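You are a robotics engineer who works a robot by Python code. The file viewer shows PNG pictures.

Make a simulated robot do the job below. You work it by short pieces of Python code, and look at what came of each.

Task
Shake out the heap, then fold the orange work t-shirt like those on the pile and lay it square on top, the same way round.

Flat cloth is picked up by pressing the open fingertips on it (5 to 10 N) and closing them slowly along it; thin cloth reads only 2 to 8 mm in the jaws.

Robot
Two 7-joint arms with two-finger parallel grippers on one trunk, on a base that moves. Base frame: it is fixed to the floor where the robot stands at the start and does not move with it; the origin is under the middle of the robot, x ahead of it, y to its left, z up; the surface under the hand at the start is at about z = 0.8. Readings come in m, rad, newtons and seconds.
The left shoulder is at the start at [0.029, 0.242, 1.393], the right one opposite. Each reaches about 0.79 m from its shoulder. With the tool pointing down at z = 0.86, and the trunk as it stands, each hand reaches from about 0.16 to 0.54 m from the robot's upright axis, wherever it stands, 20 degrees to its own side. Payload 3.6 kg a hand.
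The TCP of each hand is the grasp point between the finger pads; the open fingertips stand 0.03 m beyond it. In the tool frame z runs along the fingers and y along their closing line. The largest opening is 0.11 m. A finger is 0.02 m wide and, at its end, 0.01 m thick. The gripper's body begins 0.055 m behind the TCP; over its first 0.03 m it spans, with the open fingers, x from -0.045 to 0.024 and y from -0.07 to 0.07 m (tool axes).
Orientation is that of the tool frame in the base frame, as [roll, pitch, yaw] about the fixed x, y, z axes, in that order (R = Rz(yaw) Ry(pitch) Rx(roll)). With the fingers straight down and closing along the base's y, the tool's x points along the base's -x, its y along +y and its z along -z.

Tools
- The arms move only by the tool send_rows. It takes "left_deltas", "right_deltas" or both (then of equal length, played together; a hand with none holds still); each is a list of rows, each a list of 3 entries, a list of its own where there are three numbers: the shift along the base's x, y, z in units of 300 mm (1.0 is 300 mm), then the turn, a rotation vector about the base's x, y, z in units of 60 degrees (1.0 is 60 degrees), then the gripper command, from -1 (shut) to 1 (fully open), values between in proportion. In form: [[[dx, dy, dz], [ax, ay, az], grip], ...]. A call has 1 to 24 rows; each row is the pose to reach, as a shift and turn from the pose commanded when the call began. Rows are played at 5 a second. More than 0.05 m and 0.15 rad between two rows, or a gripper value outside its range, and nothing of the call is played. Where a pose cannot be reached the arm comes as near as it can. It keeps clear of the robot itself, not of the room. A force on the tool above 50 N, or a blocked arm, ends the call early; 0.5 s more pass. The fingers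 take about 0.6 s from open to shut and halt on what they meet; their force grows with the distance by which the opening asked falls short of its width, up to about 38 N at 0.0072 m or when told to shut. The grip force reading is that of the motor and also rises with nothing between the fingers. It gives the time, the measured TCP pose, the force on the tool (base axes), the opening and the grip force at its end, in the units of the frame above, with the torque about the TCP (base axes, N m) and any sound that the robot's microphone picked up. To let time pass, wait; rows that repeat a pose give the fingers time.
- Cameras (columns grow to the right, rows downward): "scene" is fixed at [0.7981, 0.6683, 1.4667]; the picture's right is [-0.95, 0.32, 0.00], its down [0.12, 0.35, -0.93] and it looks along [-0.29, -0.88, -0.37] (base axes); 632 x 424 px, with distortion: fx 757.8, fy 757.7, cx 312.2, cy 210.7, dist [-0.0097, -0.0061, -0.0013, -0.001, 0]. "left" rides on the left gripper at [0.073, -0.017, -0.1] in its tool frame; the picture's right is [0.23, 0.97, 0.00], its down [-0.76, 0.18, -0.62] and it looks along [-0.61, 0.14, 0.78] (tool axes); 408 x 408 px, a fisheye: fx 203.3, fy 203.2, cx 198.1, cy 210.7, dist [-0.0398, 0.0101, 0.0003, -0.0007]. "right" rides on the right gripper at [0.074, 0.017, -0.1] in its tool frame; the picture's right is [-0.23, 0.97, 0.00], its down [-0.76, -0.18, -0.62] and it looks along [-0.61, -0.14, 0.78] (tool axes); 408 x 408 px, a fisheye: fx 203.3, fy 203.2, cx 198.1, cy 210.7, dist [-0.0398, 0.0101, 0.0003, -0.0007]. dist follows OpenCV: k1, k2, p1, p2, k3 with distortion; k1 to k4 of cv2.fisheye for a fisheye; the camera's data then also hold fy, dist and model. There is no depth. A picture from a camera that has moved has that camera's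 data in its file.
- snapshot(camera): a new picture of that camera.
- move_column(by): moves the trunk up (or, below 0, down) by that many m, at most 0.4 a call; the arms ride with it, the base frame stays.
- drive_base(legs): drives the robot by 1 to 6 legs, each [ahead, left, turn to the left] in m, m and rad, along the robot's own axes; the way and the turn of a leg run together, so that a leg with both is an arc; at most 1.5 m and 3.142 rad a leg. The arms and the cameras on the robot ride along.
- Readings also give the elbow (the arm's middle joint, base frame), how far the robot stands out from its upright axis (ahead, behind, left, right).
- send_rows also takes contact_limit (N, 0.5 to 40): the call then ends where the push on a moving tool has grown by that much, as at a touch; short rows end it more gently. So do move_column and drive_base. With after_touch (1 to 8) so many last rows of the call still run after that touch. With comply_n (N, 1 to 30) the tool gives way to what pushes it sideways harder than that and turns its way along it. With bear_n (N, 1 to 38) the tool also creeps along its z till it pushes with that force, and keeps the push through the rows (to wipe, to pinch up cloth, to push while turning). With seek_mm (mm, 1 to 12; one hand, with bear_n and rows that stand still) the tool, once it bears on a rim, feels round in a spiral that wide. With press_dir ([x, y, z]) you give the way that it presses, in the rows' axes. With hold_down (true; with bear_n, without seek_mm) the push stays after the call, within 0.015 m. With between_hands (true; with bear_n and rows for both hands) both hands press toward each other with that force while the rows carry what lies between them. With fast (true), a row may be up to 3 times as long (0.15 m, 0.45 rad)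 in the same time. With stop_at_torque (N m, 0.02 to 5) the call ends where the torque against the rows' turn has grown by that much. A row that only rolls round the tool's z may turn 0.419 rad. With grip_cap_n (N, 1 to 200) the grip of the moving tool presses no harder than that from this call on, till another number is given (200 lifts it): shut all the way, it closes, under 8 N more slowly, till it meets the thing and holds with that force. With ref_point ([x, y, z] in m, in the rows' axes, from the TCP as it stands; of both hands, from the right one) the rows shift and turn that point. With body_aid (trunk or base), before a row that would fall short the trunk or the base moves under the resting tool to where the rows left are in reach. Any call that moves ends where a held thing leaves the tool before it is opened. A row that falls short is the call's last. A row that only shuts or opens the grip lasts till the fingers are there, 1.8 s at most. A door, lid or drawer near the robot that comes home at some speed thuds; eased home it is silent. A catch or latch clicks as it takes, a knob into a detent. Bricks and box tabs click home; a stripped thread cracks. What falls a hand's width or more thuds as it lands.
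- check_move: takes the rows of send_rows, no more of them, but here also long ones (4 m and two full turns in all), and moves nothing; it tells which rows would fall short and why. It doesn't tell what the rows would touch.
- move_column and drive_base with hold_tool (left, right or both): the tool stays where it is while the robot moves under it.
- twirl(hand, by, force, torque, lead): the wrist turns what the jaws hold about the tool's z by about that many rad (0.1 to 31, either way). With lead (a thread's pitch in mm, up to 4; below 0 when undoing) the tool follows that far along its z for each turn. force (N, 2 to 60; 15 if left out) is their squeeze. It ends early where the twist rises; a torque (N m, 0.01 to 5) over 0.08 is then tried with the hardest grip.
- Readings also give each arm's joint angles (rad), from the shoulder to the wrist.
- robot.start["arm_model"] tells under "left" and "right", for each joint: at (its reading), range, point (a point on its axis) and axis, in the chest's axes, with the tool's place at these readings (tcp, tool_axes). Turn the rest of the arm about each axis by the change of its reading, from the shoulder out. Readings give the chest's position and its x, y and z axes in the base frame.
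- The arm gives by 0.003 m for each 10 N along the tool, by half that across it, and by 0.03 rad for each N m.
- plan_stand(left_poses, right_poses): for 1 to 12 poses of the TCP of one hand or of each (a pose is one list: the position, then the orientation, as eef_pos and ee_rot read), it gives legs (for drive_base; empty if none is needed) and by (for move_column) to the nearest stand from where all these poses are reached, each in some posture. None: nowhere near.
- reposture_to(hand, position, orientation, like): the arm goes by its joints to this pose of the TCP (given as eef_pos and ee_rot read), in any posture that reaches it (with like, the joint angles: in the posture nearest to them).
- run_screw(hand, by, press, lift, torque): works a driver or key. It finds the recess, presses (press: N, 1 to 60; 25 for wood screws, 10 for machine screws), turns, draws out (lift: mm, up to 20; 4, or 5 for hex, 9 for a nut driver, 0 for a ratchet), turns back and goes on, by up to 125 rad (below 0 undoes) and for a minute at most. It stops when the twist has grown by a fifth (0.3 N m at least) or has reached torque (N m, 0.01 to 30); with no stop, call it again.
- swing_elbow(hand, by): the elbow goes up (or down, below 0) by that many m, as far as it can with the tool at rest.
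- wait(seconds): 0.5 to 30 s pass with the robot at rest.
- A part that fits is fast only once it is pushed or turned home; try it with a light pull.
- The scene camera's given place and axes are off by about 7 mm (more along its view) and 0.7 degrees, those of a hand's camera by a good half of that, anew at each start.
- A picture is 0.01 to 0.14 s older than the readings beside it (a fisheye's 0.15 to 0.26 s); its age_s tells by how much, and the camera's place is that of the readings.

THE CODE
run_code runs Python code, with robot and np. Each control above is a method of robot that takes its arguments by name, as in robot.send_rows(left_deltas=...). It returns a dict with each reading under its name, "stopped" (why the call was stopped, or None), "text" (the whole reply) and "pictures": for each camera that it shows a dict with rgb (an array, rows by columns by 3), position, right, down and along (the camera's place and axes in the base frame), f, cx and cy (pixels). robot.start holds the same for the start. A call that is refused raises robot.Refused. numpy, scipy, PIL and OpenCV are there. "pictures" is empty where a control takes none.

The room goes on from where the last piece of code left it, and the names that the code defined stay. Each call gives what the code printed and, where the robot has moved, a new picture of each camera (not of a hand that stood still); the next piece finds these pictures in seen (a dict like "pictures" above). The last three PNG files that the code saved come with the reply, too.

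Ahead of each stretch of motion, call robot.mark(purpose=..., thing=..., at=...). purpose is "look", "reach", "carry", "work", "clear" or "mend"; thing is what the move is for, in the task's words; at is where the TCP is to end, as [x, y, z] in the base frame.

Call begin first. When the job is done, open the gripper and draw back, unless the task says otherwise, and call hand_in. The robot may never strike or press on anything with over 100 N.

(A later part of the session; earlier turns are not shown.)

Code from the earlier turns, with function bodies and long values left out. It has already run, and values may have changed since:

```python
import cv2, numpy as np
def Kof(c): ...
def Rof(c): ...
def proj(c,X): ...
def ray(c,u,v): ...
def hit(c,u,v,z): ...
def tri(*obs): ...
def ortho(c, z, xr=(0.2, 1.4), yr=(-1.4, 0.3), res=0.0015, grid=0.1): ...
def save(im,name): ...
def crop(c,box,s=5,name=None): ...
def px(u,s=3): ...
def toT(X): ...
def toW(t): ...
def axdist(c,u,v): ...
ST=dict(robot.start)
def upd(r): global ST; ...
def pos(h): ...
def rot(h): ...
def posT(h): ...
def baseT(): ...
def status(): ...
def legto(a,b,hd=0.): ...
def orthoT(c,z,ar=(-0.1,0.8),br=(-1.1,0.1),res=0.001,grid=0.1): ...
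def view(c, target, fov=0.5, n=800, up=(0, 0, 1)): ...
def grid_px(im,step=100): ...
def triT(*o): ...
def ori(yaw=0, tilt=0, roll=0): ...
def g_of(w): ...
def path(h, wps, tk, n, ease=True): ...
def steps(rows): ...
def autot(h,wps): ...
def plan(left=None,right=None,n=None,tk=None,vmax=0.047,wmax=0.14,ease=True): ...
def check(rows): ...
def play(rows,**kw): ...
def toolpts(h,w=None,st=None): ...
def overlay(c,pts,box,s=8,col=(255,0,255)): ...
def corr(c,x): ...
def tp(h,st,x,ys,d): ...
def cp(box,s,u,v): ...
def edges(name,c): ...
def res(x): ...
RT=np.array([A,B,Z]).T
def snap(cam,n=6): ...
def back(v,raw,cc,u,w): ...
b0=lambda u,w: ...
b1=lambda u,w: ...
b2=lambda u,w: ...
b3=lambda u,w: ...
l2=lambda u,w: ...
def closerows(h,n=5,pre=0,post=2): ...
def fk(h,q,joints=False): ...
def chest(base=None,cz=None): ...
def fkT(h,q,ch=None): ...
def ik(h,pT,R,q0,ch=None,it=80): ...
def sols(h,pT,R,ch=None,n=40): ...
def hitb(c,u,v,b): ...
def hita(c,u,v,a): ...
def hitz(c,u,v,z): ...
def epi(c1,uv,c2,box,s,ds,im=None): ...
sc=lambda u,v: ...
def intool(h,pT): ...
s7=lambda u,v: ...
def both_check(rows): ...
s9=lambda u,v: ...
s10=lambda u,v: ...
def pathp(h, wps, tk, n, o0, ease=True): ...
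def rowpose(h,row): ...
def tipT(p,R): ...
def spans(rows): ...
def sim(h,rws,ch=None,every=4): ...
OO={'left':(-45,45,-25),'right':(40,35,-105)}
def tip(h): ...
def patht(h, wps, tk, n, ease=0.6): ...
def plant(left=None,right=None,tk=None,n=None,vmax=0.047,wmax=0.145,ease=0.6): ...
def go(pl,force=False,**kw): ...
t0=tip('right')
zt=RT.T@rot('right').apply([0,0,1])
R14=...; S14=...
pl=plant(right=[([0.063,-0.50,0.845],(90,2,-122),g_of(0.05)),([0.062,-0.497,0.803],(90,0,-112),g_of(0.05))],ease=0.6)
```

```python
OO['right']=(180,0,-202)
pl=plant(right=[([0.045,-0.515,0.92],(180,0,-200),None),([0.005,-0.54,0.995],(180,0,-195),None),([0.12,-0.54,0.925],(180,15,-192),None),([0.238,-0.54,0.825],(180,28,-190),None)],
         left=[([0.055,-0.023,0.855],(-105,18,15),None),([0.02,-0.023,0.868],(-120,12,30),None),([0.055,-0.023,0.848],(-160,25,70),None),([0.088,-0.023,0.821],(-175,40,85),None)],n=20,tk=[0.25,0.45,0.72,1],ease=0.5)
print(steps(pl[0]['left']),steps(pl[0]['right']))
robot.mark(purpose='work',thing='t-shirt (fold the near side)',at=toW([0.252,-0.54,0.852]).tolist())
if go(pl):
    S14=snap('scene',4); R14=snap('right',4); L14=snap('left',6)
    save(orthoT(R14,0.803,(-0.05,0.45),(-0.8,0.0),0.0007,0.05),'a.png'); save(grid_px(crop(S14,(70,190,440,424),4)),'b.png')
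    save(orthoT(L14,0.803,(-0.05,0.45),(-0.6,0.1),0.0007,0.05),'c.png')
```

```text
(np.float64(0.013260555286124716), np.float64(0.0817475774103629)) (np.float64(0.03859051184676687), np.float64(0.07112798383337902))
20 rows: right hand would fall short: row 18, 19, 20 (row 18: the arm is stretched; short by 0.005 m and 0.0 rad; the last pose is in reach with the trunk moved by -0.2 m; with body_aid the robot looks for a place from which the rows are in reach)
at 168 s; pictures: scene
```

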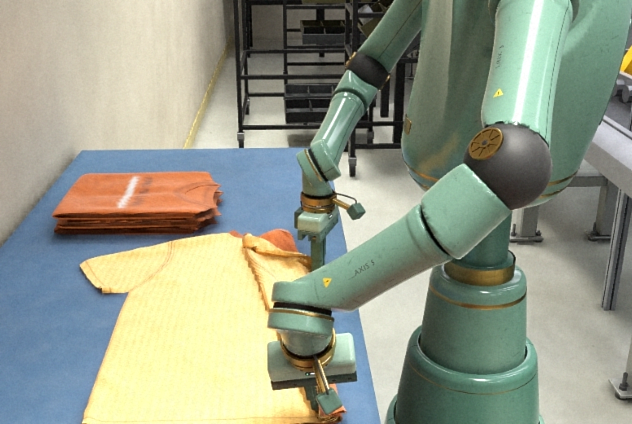

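```python
print('belly front',hitb(S14,402,145,-0.375),hitb(S14,412,180,-0.375))
for cz in(1.2,1.15,1.12):
    ch=chest(cz=cz); print(cz)
    for h,p,o in[('right',[0.53,-0.535,0.80],(0,45,0)),('right',[0.52,-0.535,0.80],(0,40,0)),('left',[0.41,-0.05,0.80],(0,25,0)),('right',[0.238,-0.54,0.825],(180,20,-190)),('left',[0.088,-0.023,0.821],(-175,40,85))]:
        R=ori(*o); q,e=ik(h,np.array(p)-RT.T@R.apply([0,0,0.03]),R,ST[h+'_joint angles'],ch); print(' ',h,q.round(2),round(e,4),fkT(h,q,ch)[2][3].round(2))
```

```text
belly front [-0.07154065 -0.375       1.09398995] [-0.09167219 -0.375       1.03046804]
1.2
  right [ 1.19 -0.06 -2.14  0.13  1.8  -0.43  0.6 ] 0.0411 [ 0.08 -0.58  1.06]
  right [ 1.2  -0.07 -1.96  0.12  1.77 -0.56  0.53] 0.044 [ 0.08 -0.57  1.07]
  left [ 0.99  0.59 -1.06  0.99  1.24 -1.19  0.71] 0.0002 [0.04 0.02 1.06]
  right [ 1.17  0.35 -1.34  1.08  2.13 -2.12  1.6 ] 0.0 [ 0.08 -0.7   1.08]
  left [ 1.    0.95 -1.36  1.45  2.5  -2.32 -0.2 ] 0.0 [-0.02  0.1   1.09]
1.15
  right [ 1.26 -0.11 -1.92  0.07  1.72 -0.54  0.51] 0.018 [ 0.09 -0.56  1.04]
  right [ 1.28 -0.11 -1.7   0.06  1.61 -0.67  0.48] 0.0163 [ 0.09 -0.56  1.05]
  left [ 1.05  0.64 -1.05  1.12  1.31 -1.33  0.79] 0.0 [0.04 0.03 1.02]
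  right [ 1.25  0.4  -1.36  1.17  2.28 -2.22  1.72] 0.0 [ 0.08 -0.71  1.06]
  left [ 1.11  1.01 -1.39  1.55  2.67 -2.43 -0.06] 0.0 [-0.02  0.11  1.06]
1.12
  right [ 1.28 -0.02 -1.27  0.28  1.02 -0.71  0.67] 0.0005 [ 0.1  -0.59  1.03]
  right [ 1.31 -0.06 -1.21  0.19  1.12 -0.8   0.57] 0.0005 [ 0.1  -0.57  1.04]
  left [ 1.09  0.67 -1.04  1.17  1.36 -1.41  0.84] 0.0 [0.04 0.04 1.01]
  right [ 1.31  0.42 -1.37  1.22  2.37 -2.27  1.79] 0.0001 [ 0.09 -0.72  1.04]
  left [ 1.19  1.04 -1.42  1.6   2.78 -2.5   0.03] 0.0004 [-0.02  0.12  1.05]
at 168 s; pictures: none, as the robot has not moved
```

```python
pl=plant(right=[([0.045,-0.515,0.92],(180,0,-200),None),([0.005,-0.54,0.995],(180,0,-195),None),([0.12,-0.54,0.925],(180,4,-192),None),([0.238,-0.54,0.825],(180,7,-190),None)],
         left=[([0.055,-0.023,0.855],(-105,18,15),None),([0.02,-0.023,0.868],(-120,12,30),None),([0.055,-0.023,0.848],(-160,25,70),None),([0.088,-0.023,0.821],(-175,40,85),None)],n=20,tk=[0.25,0.45,0.72,1],ease=0.5)
robot.mark(purpose='work',thing='t-shirt (fold the near side)',at=toW([0.242,-0.54,0.855]).tolist())
if go(pl):
    S14=snap('scene',4); R14=snap('right',4); L14=snap('left',6)
    save(orthoT(R14,0.803,(-0.05,0.45),(-0.8,0.0),0.0007,0.05),'a.png'); save(grid_px(crop(S14,(70,190,440,424),4)),'b.png')
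    save(orthoT(L14,0.803,(-0.05,0.45),(-0.6,0.1),0.0007,0.05),'c.png')
```

```text
20 rows: every row is in reach
stopped None t 172.6 base [-0.225 -0.375 -0.01 ] chest z 1.4031
left T [ 0.1074 -0.022   0.8446] z [-0.64 -0.06 -0.77] y [ 0.77 -0.01 -0.64] F [ 0.  -1.6 -0.3] w 0.0029 gf 9.6 elb [ 0.02 -0.04  1.19] q [ 0.75  0.38 -1.2   0.37  1.9  -1.89 -1.  ]
right T [ 0.2405 -0.5414  0.8526] z [-0.12  0.01 -0.99] y [ 0.18  0.98 -0.01] F [-1.   1.7  0.2] w 0.004 gf 38.0 elb [ 0.04 -0.63  1.2 ] q [ 0.84  0.13 -1.24  0.59  1.42 -1.39  1.01]
tips [ 0.088 -0.024  0.822] [ 0.237 -0.541  0.823]
at 173 s; pictures: scene, right, left, a.png, b.png, c.png
```

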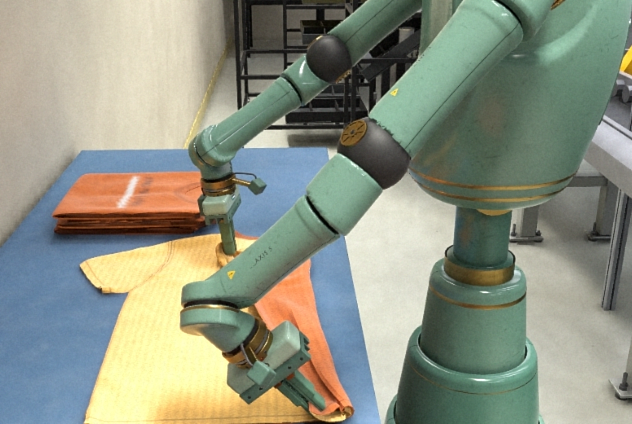

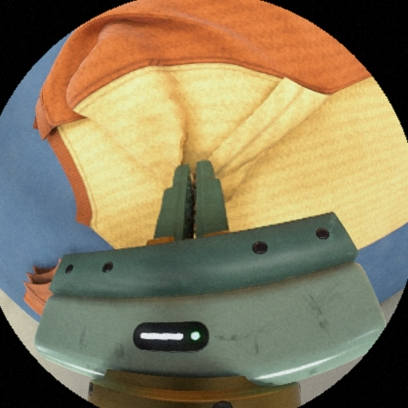

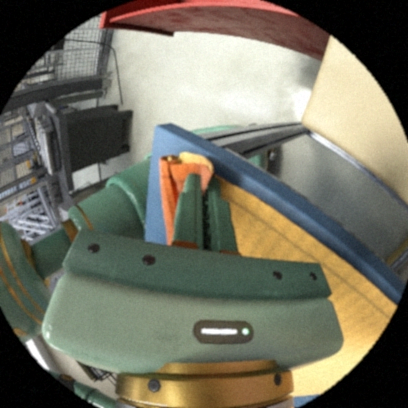

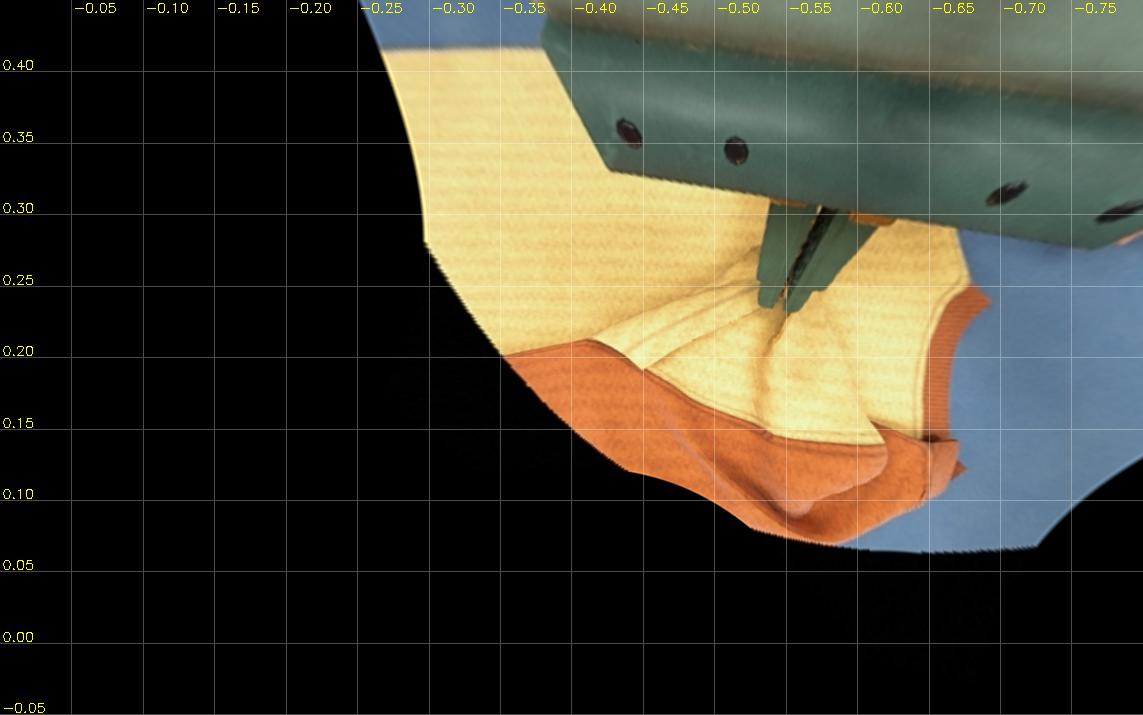

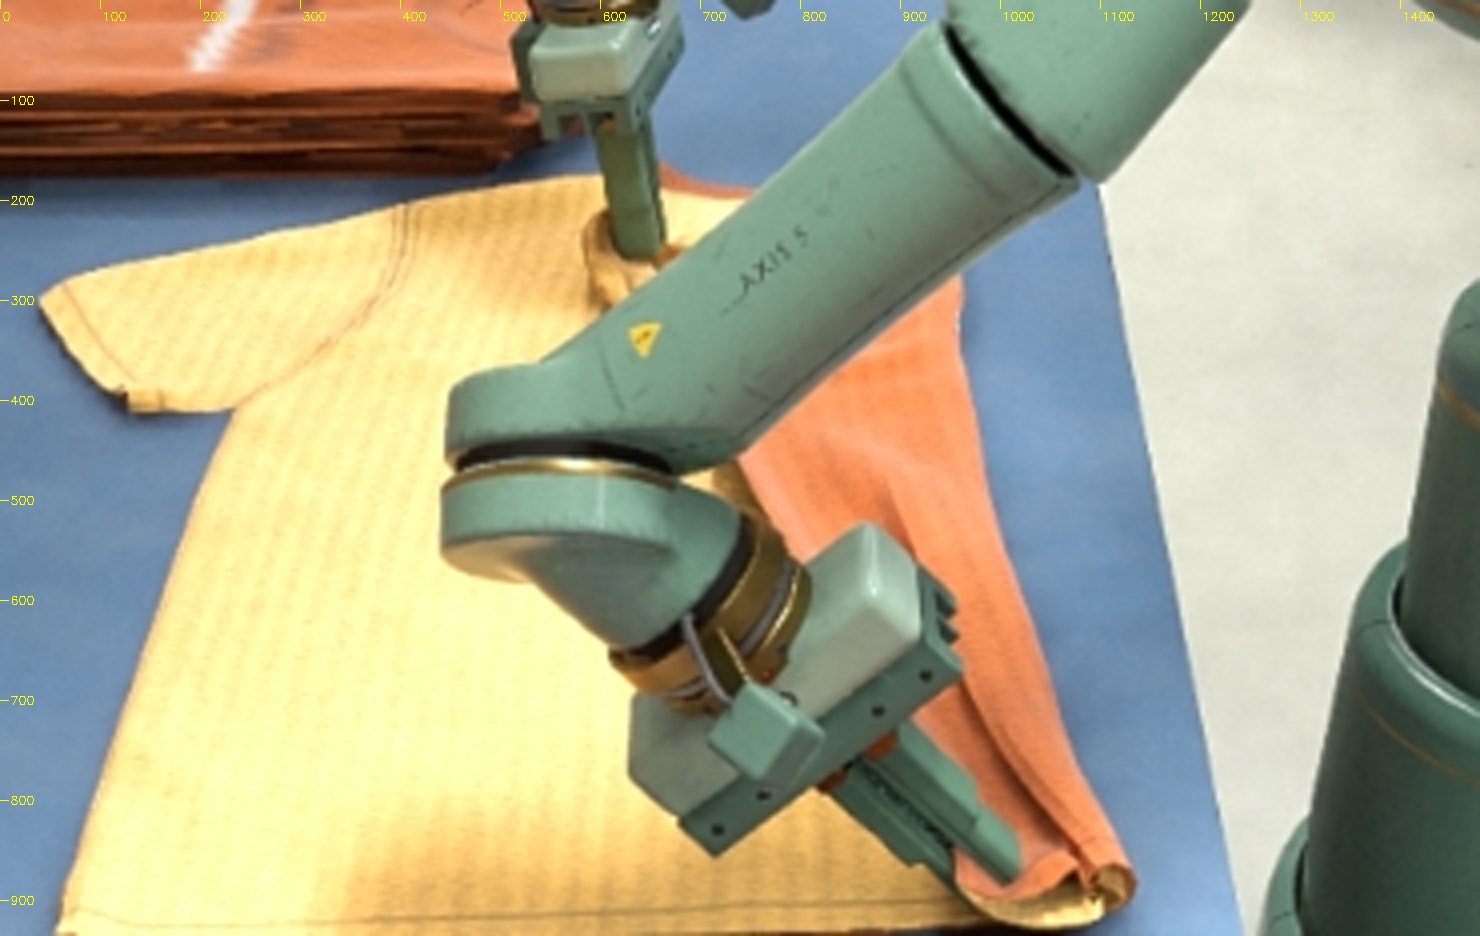

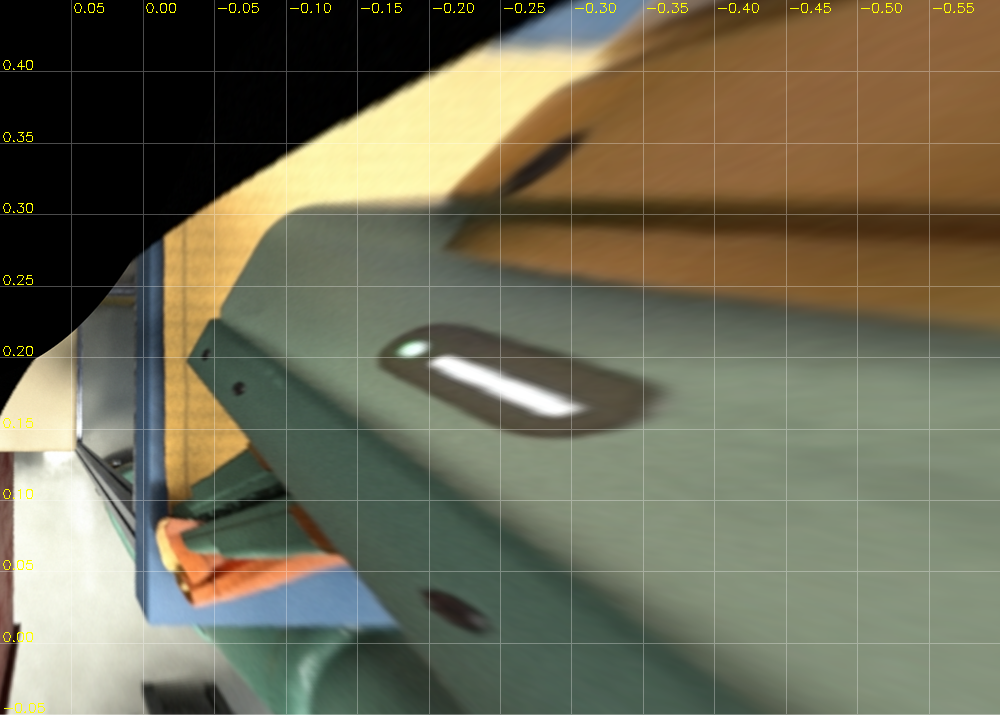

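```python
pl=plant(right=[([0.15,-0.515,0.94],(180,10,-190),None),([0.02,-0.515,1.06],(180,20,-188),None),([-0.03,-0.515,0.975],(180,28,-186),None)],
         left=[([0.06,-0.026,0.855],(-160,25,70),None),([0.02,-0.028,0.895],(-130,15,40),None),([-0.012,-0.024,0.848],(-90,10,0),None)],n=16,tk=[0.3,0.7,1],ease=0.5)
print(steps(pl[0]['left']),steps(pl[0]['right']),spans(pl[0]))
robot.mark(purpose='mend',thing='t-shirt (near fold line)',at=toW([-0.016,-0.515,1.0]).tolist())
if go(pl):
    S14=snap('scene',4); R14=snap('right',4)
    save(orthoT(S14,0.80,(-0.15,0.6),(-0.9,0.05),0.0008,0.05),'a.png'); save(grid_px(crop(S14,(70,120,440,424),4)),'b.png'); crop(R14,(0,0,408,260),3,'c.png')
```

```text
(np.float64(0.01387329212990064), np.float64(0.061188845913626465)) (np.float64(0.036724349564210945), np.float64(0.0359077373988343)) [0.53  0.521 0.513 0.507 0.505 0.505 0.506 0.508 0.511 0.513 0.514 0.514
 0.513 0.511 0.51  0.507]
16 rows: every row is in reach
stopped None t 177.3 base [-0.225 -0.375 -0.01 ] chest z 1.4033
left T [-0.0117 -0.0181  0.8772] z [-0.   -0.17 -0.98] y [ 1.   -0.01 -0.  ] F [ 0.  -0.4 -0.4] w 0.0029 gf 9.3 elb [-0.16  0.15  1.27] q [ 0.1   1.21 -1.08  1.84  1.16 -0.85 -0.65]
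right T [-0.0143 -0.515   1.0017] z [-0.47 -0.01 -0.88] y [ 0.09  0.99 -0.06] F [-0.  -0.3  0.1] w 0.004 gf 38.3 elb [-0.01 -0.78  1.22] q [ 0.81  0.66 -1.48  2.    1.95 -1.95  2.06]
tips [-0.012 -0.023  0.848] [-0.028 -0.515  0.975]
at 178 s; pictures: scene, right, left, a.png, b.png, c.png
```

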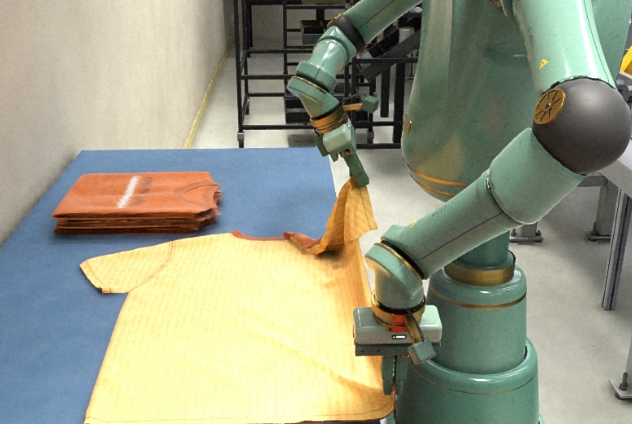

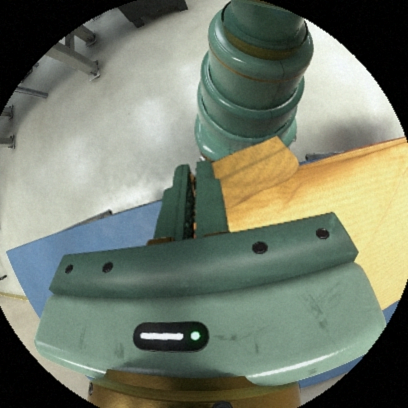

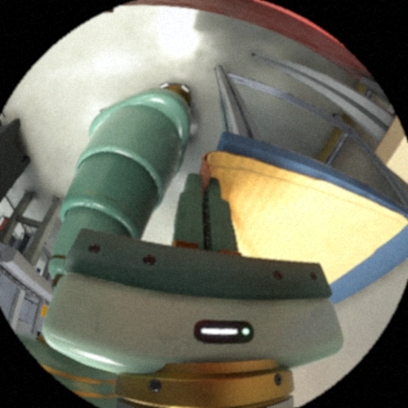

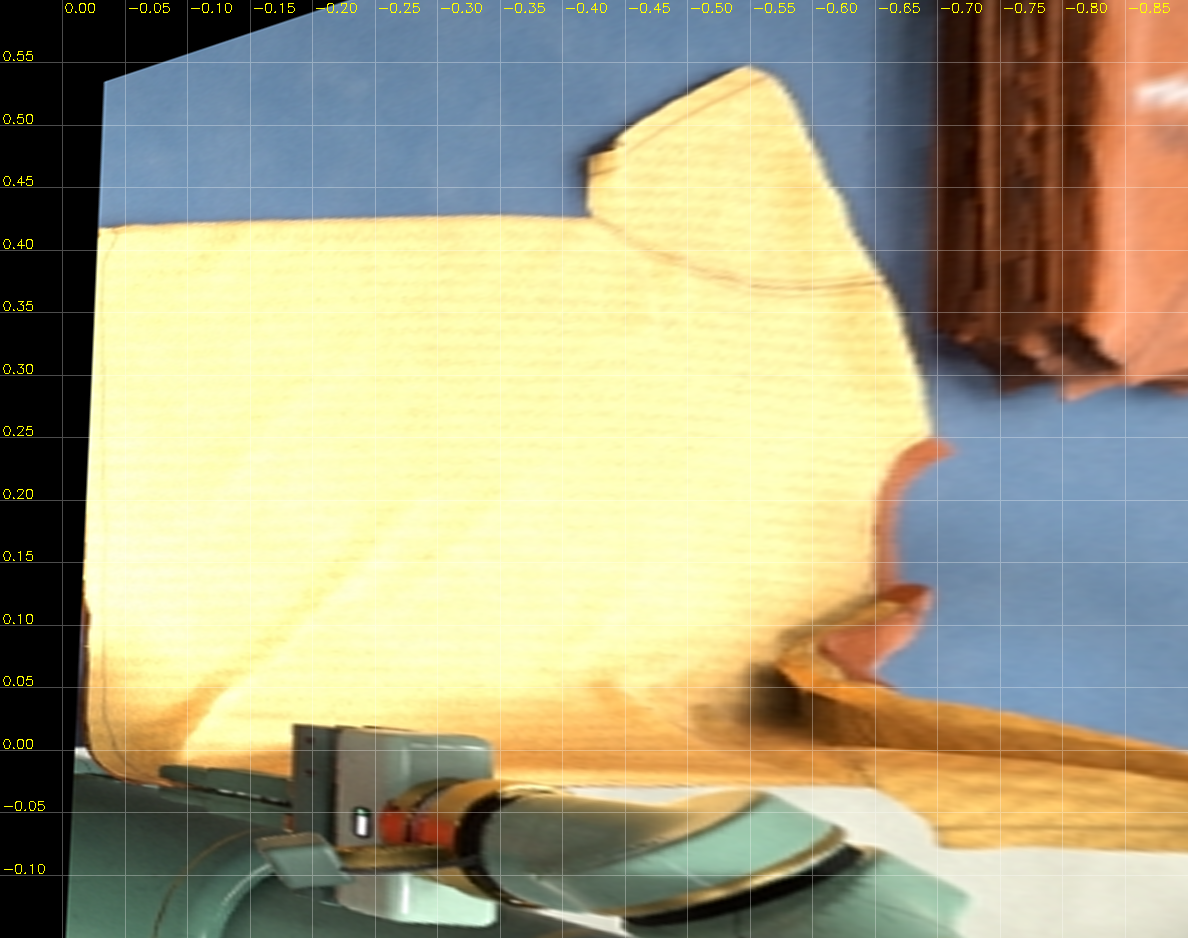

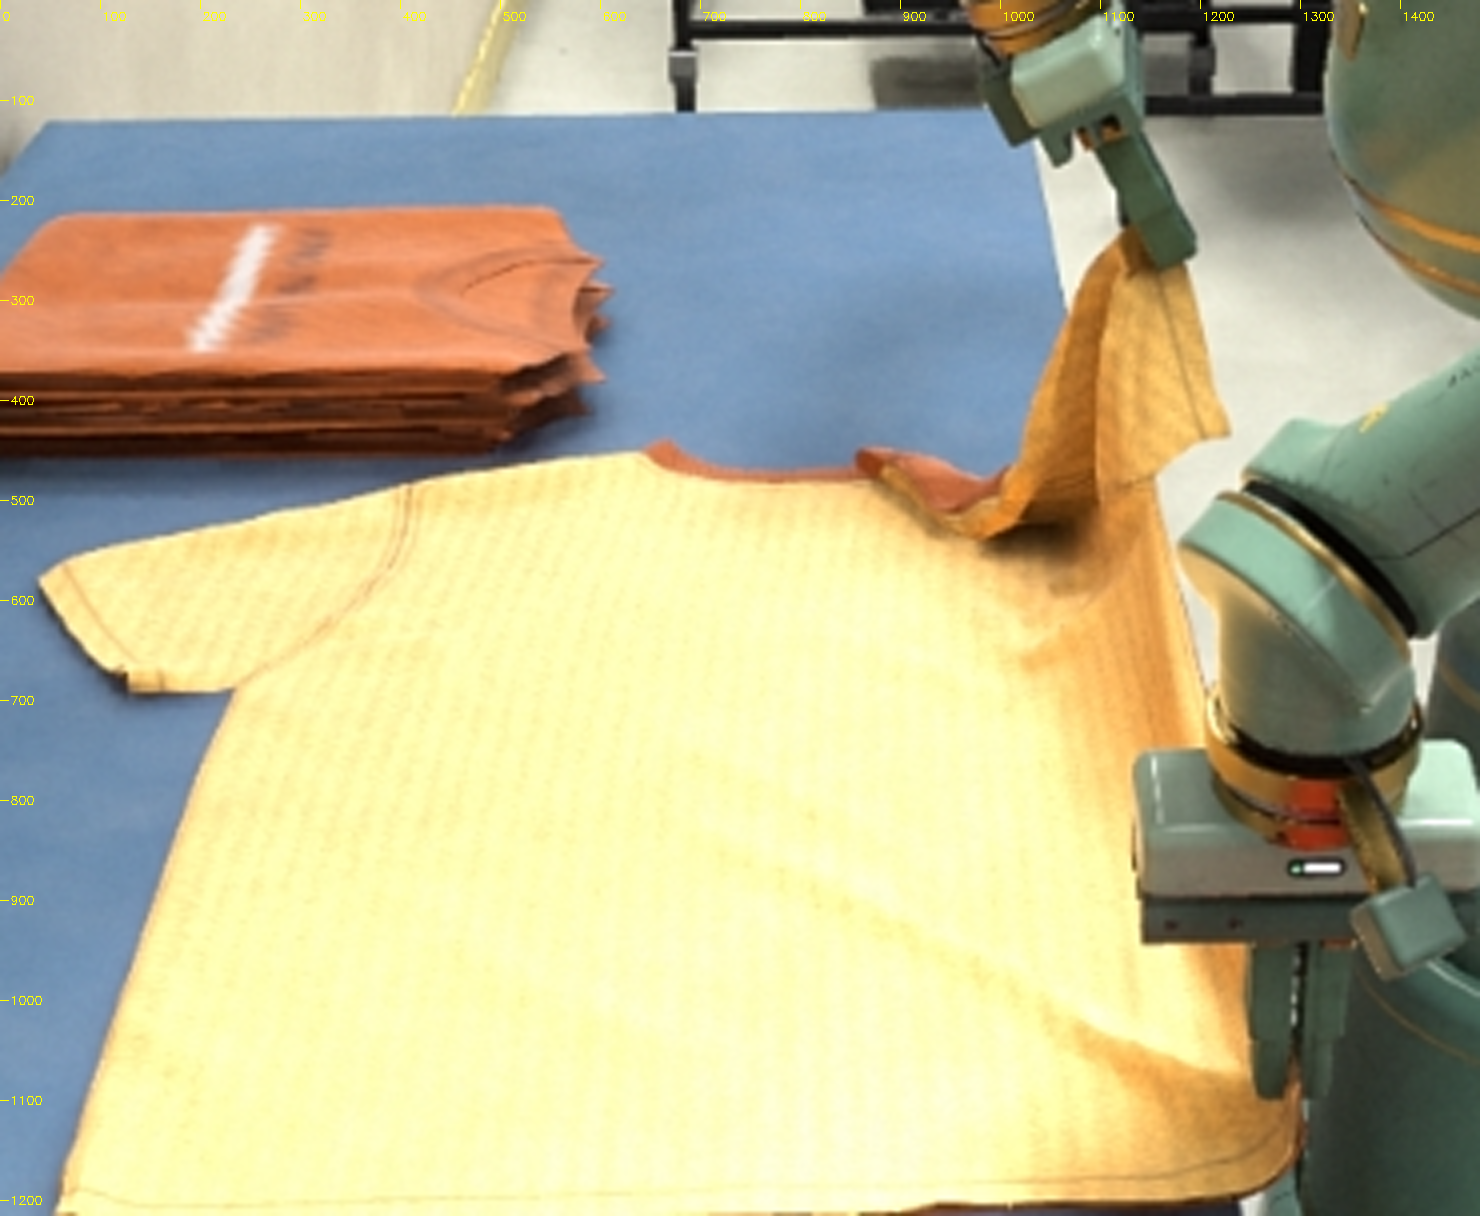

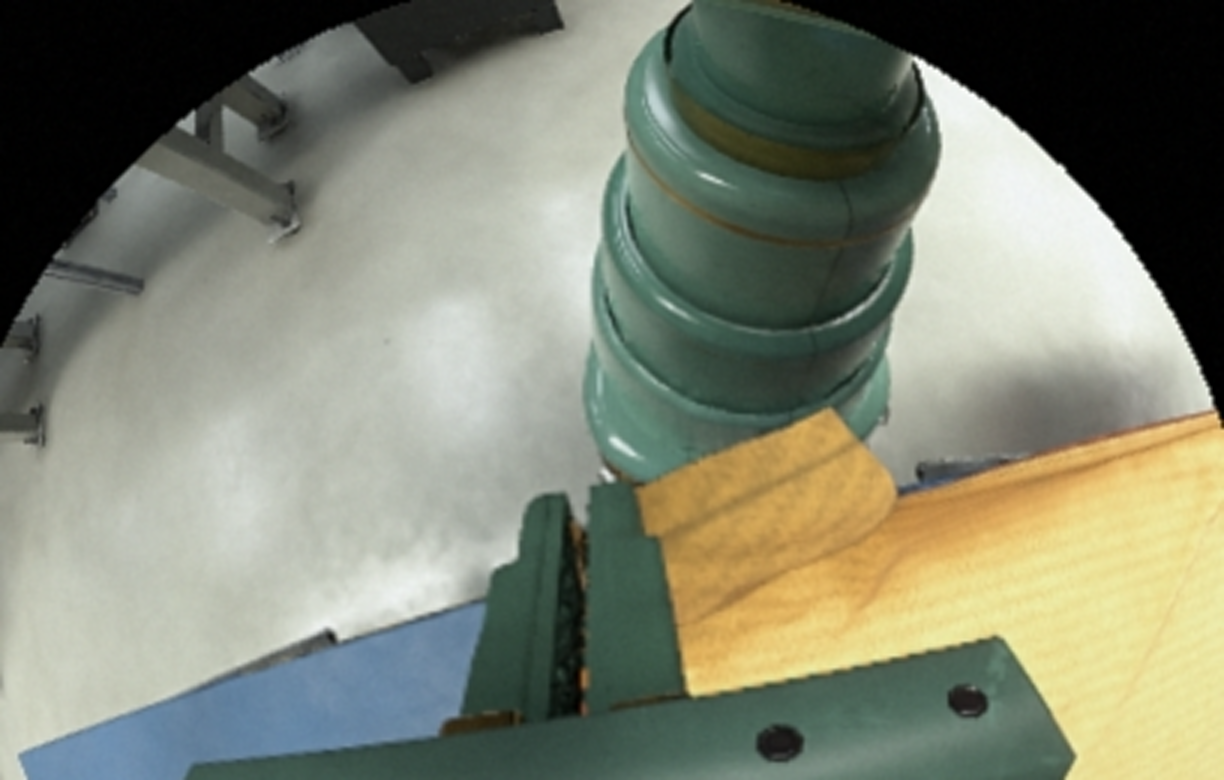

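```python
robot.mark(purpose='mend',thing='t-shirt (curled near shoulder)',at=toW([-0.19,-0.545,0.87]).tolist())
upd(robot.drive_base(legs=[legto(-0.40,-0.375,baseT()[2])],hold_tool='both')); status()
pl=plant(right=[([-0.12,-0.535,0.925],(180,12,-197),None),([-0.19,-0.545,0.845],(180,0,-207),None)],
         left=[([-0.025,-0.026,0.84],(-80,10,-10),None),([-0.036,-0.028,0.83],(-60,12,-30),None)],n=9,tk=[0.5,1],ease=0.6)
print(spans(pl[0]))
if go(pl):
    S14=snap('scene',4); R14=snap('right',4)
    save(orthoT(S14,0.80,(-0.25,0.6),(-0.9,0.05),0.0008,0.05),'a.png'); save(grid_px(crop(S14,(200,180,500,330),5)),'b.png'); crop(R14,(0,0,408,260),3,'c.png')
```

```text
stopped None t 181.8 base [-0.394 -0.37  -0.013] chest z 1.4024
left T [-0.0088 -0.0172  0.877 ] z [-0.01 -0.18 -0.98] y [ 1.   -0.01 -0.  ] F [ 0.  -0.1 -0.3] w 0.0029 gf 9.4 elb [-0.24  0.09  1.22] q [ 0.5   0.87 -1.02  1.31  1.53 -1.2  -0.94]
right T [-0.0107 -0.5136  1.0019] z [-0.47 -0.01 -0.89] y [ 0.09  0.99 -0.06] F [ 0.  -0.1 -0.2] w 0.004 gf 38.3 elb [-0.12 -0.71  1.24] q [ 1.    0.4  -1.39  1.3   2.14 -2.09  1.69]
[0.511 0.515 0.519 0.523 0.527 0.53  0.534 0.537 0.54 ]
9 rows: every row is in reach
stopped None t 184.0 base [-0.394 -0.37  -0.013] chest z 1.4025
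left T [-0.0394 -0.0226  0.8594] z [ 0.11 -0.18 -0.98] y [0.99 0.01 0.11] F [ 0.1 -1.6 -0.5] w 0.0029 gf 9.5 elb [-0.28  0.1   1.21] q [ 0.36  0.94 -1.01  1.44  1.35 -0.96 -0.9 ]
right T [-0.1902 -0.5444  0.8755] z [-0. -0. -1.] y [ 0.45  0.89 -0.  ] F [ 0.8  1.7 -0.3] w 0.004 gf 37.9 elb [-0.26 -0.8   1.17] q [ 0.46  0.73 -1.5   1.94  0.94 -1.51  2.25]
tips [-0.036 -0.028  0.83 ] [-0.19  -0.544  0.846]
at 184 s; pictures: scene, right, left, a.png, b.png, c.png
```

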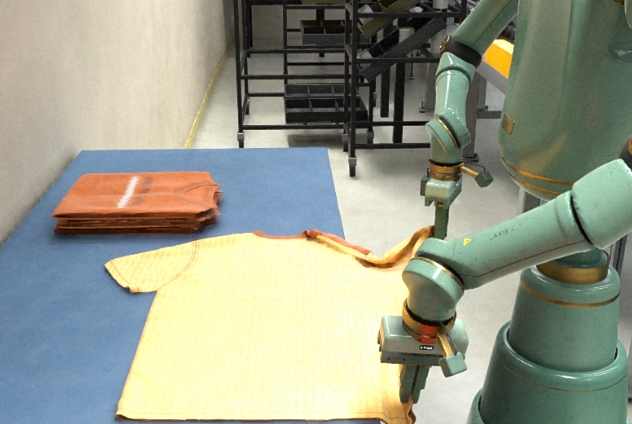

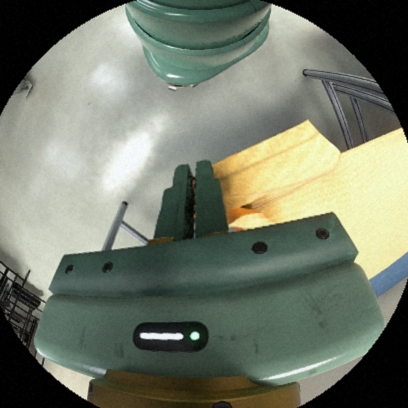

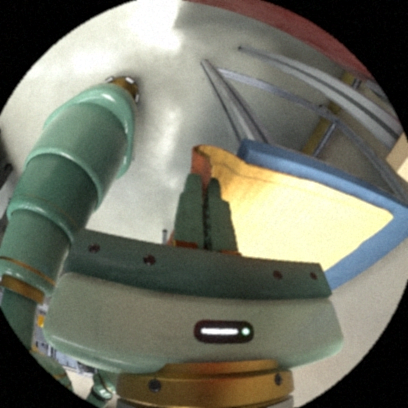

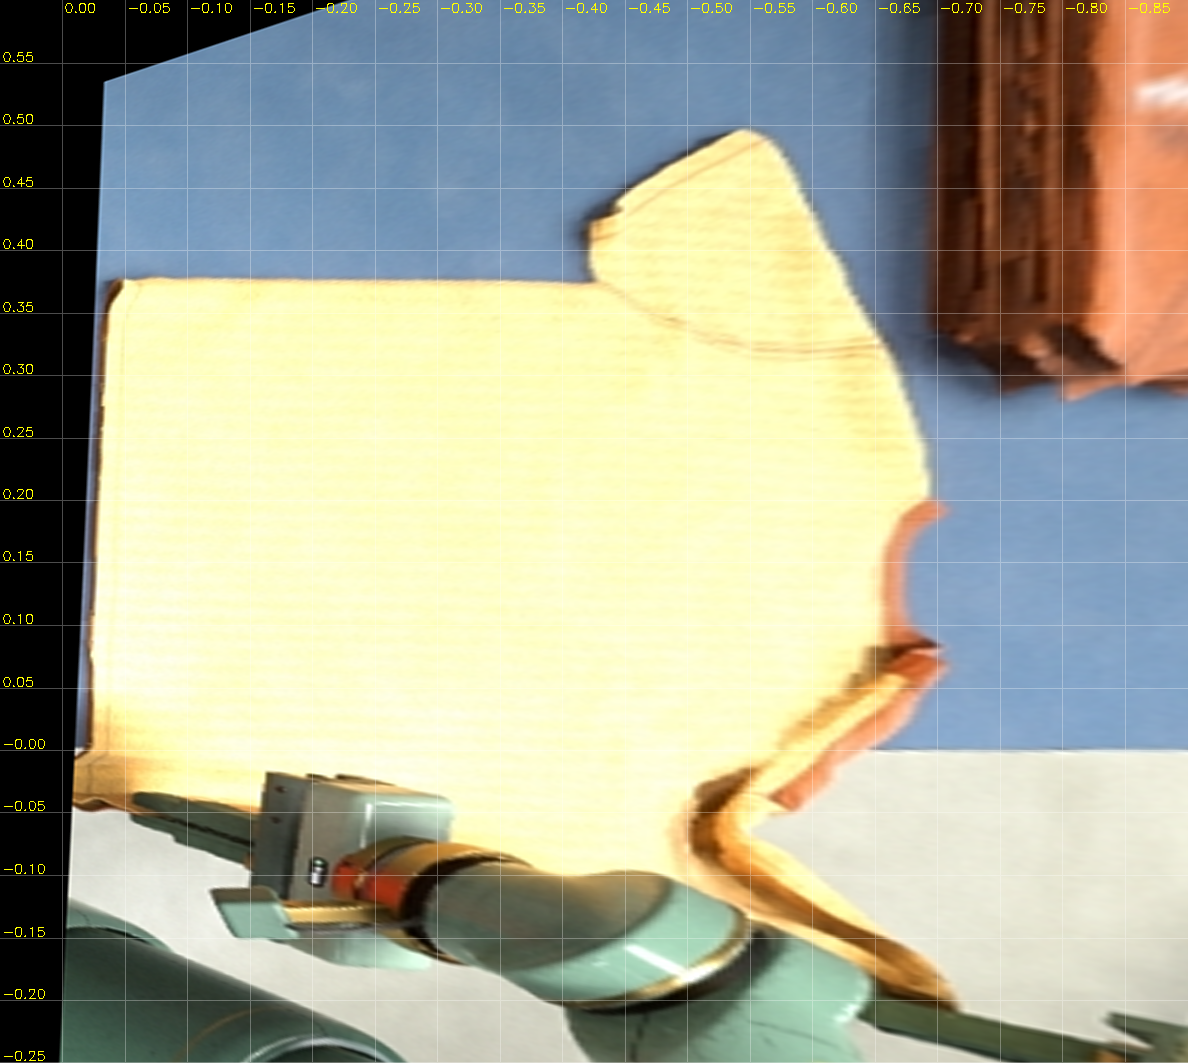

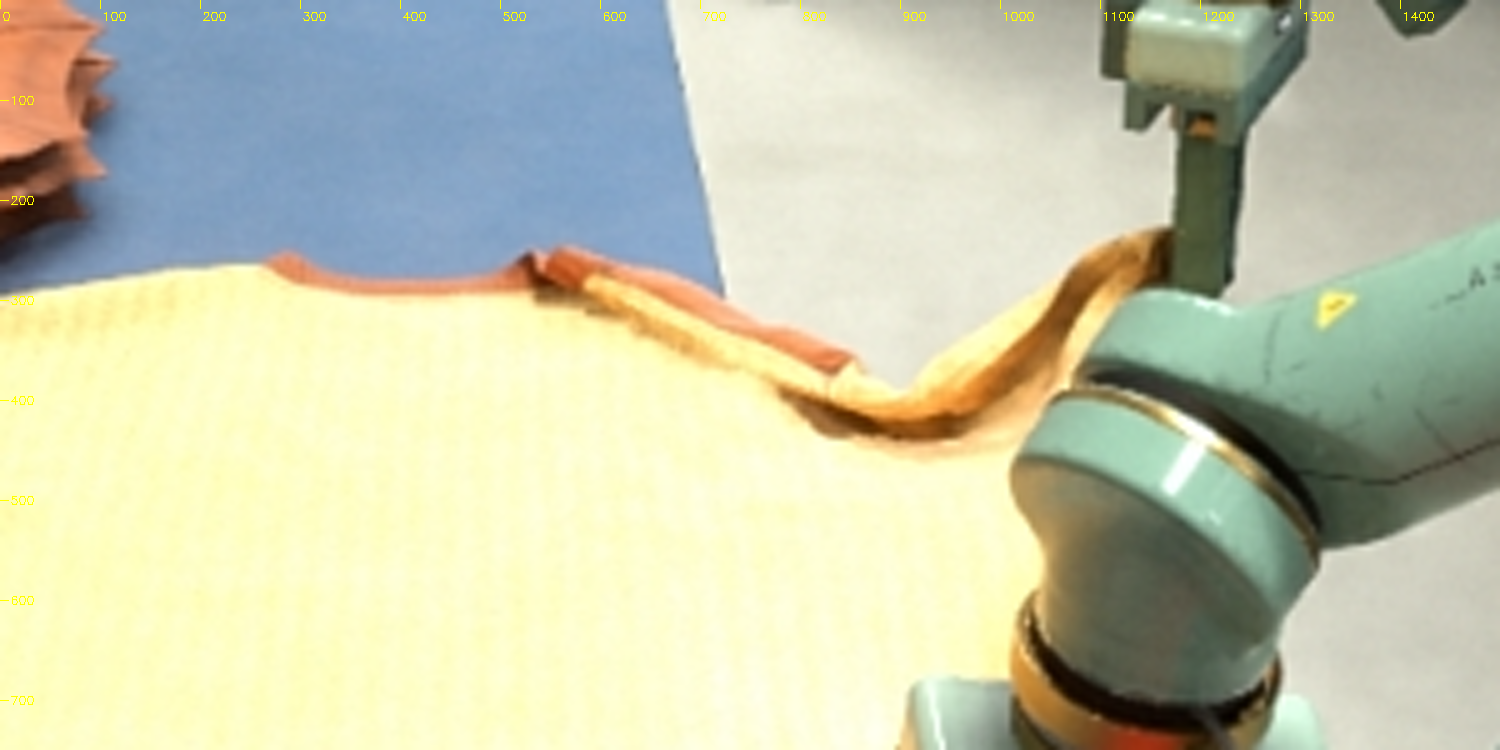

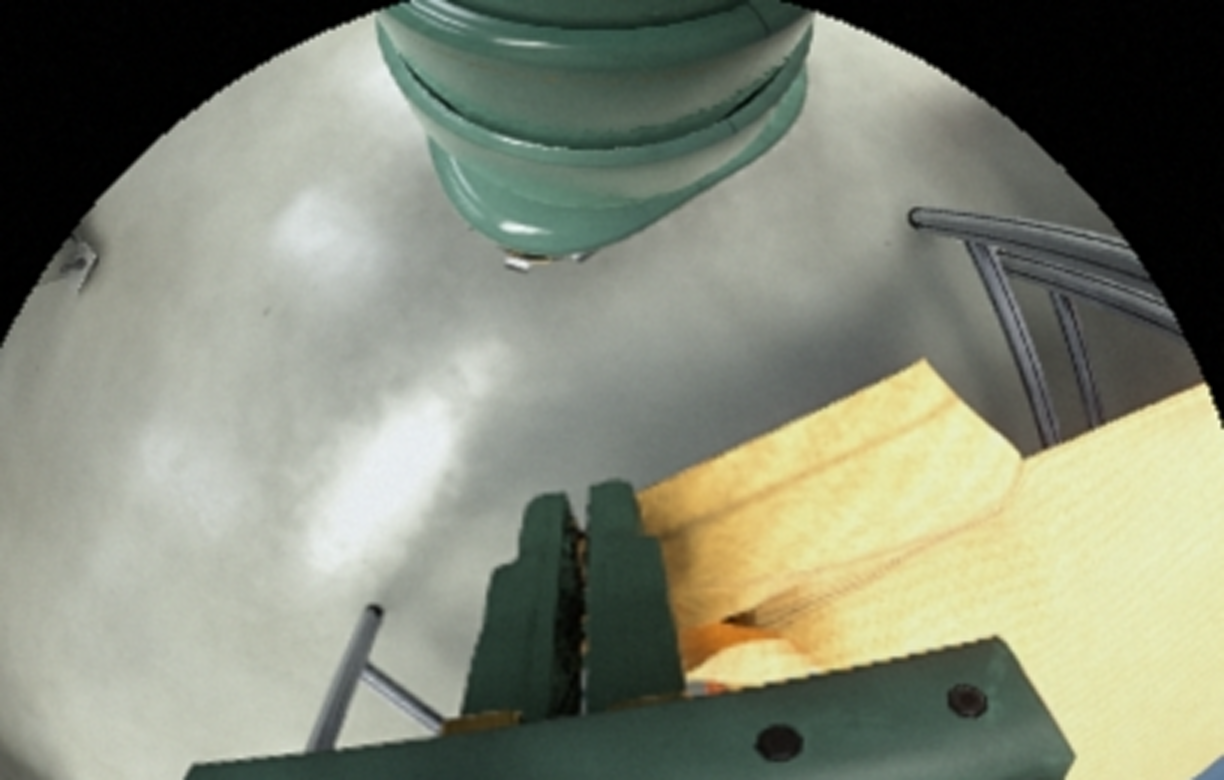

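```python
OO['right']=(75,0,-102)
pl=plant(right=[([-0.205,-0.505,0.845],(75,35,-98),None),([-0.24,-0.497,0.835],(72,72,-92),None)],
         left=[([-0.06,-0.029,0.828],(-50,16,-40),None),([-0.08,-0.03,0.825],(-40,22,-50),None)],tk=[0.5,1],ease=0.5)
print(spans(pl[0]))
if go(pl):
    S14=snap('scene',4); R14=snap('right',4)
    save(orthoT(S14,0.80,(-0.3,0.55),(-0.9,0.05),0.0008,0.05),'a.png'); save(grid_px(crop(S14,(200,180,500,330),5)),'b.png'); crop(R14,(100,0,408,260),4,'c.png')
```

```text
[0.53  0.52  0.51  0.503 0.498 0.495 0.493 0.493 0.493 0.494]
10 rows: every row is in reach
stopped None t 186.7 base [-0.394 -0.37  -0.013] chest z 1.4025
left T [-0.0889 -0.0227  0.8526] z [ 0.29 -0.24 -0.93] y [0.96 0.04 0.29] F [ 0.4 -0.3 -0.7] w 0.0029 gf 9.1 elb [-0.33  0.13  1.23] q [ 0.11  1.05 -0.96  1.6   1.04 -0.58 -0.85]
right T [-0.2484 -0.5254  0.8442] z [ 0.29  0.9  -0.31] y [0.13 0.28 0.95] F [0.7 0.8 0.2] w 0.0036 gf 38.4 elb [-0.34 -0.82  1.16] q [ 0.17  0.79 -1.59  1.32  0.17  0.84  1.32]
tips [-0.08  -0.03   0.825] [-0.24  -0.498  0.835]
at 187 s; pictures: scene, right, left, a.png, b.png, c.png
```

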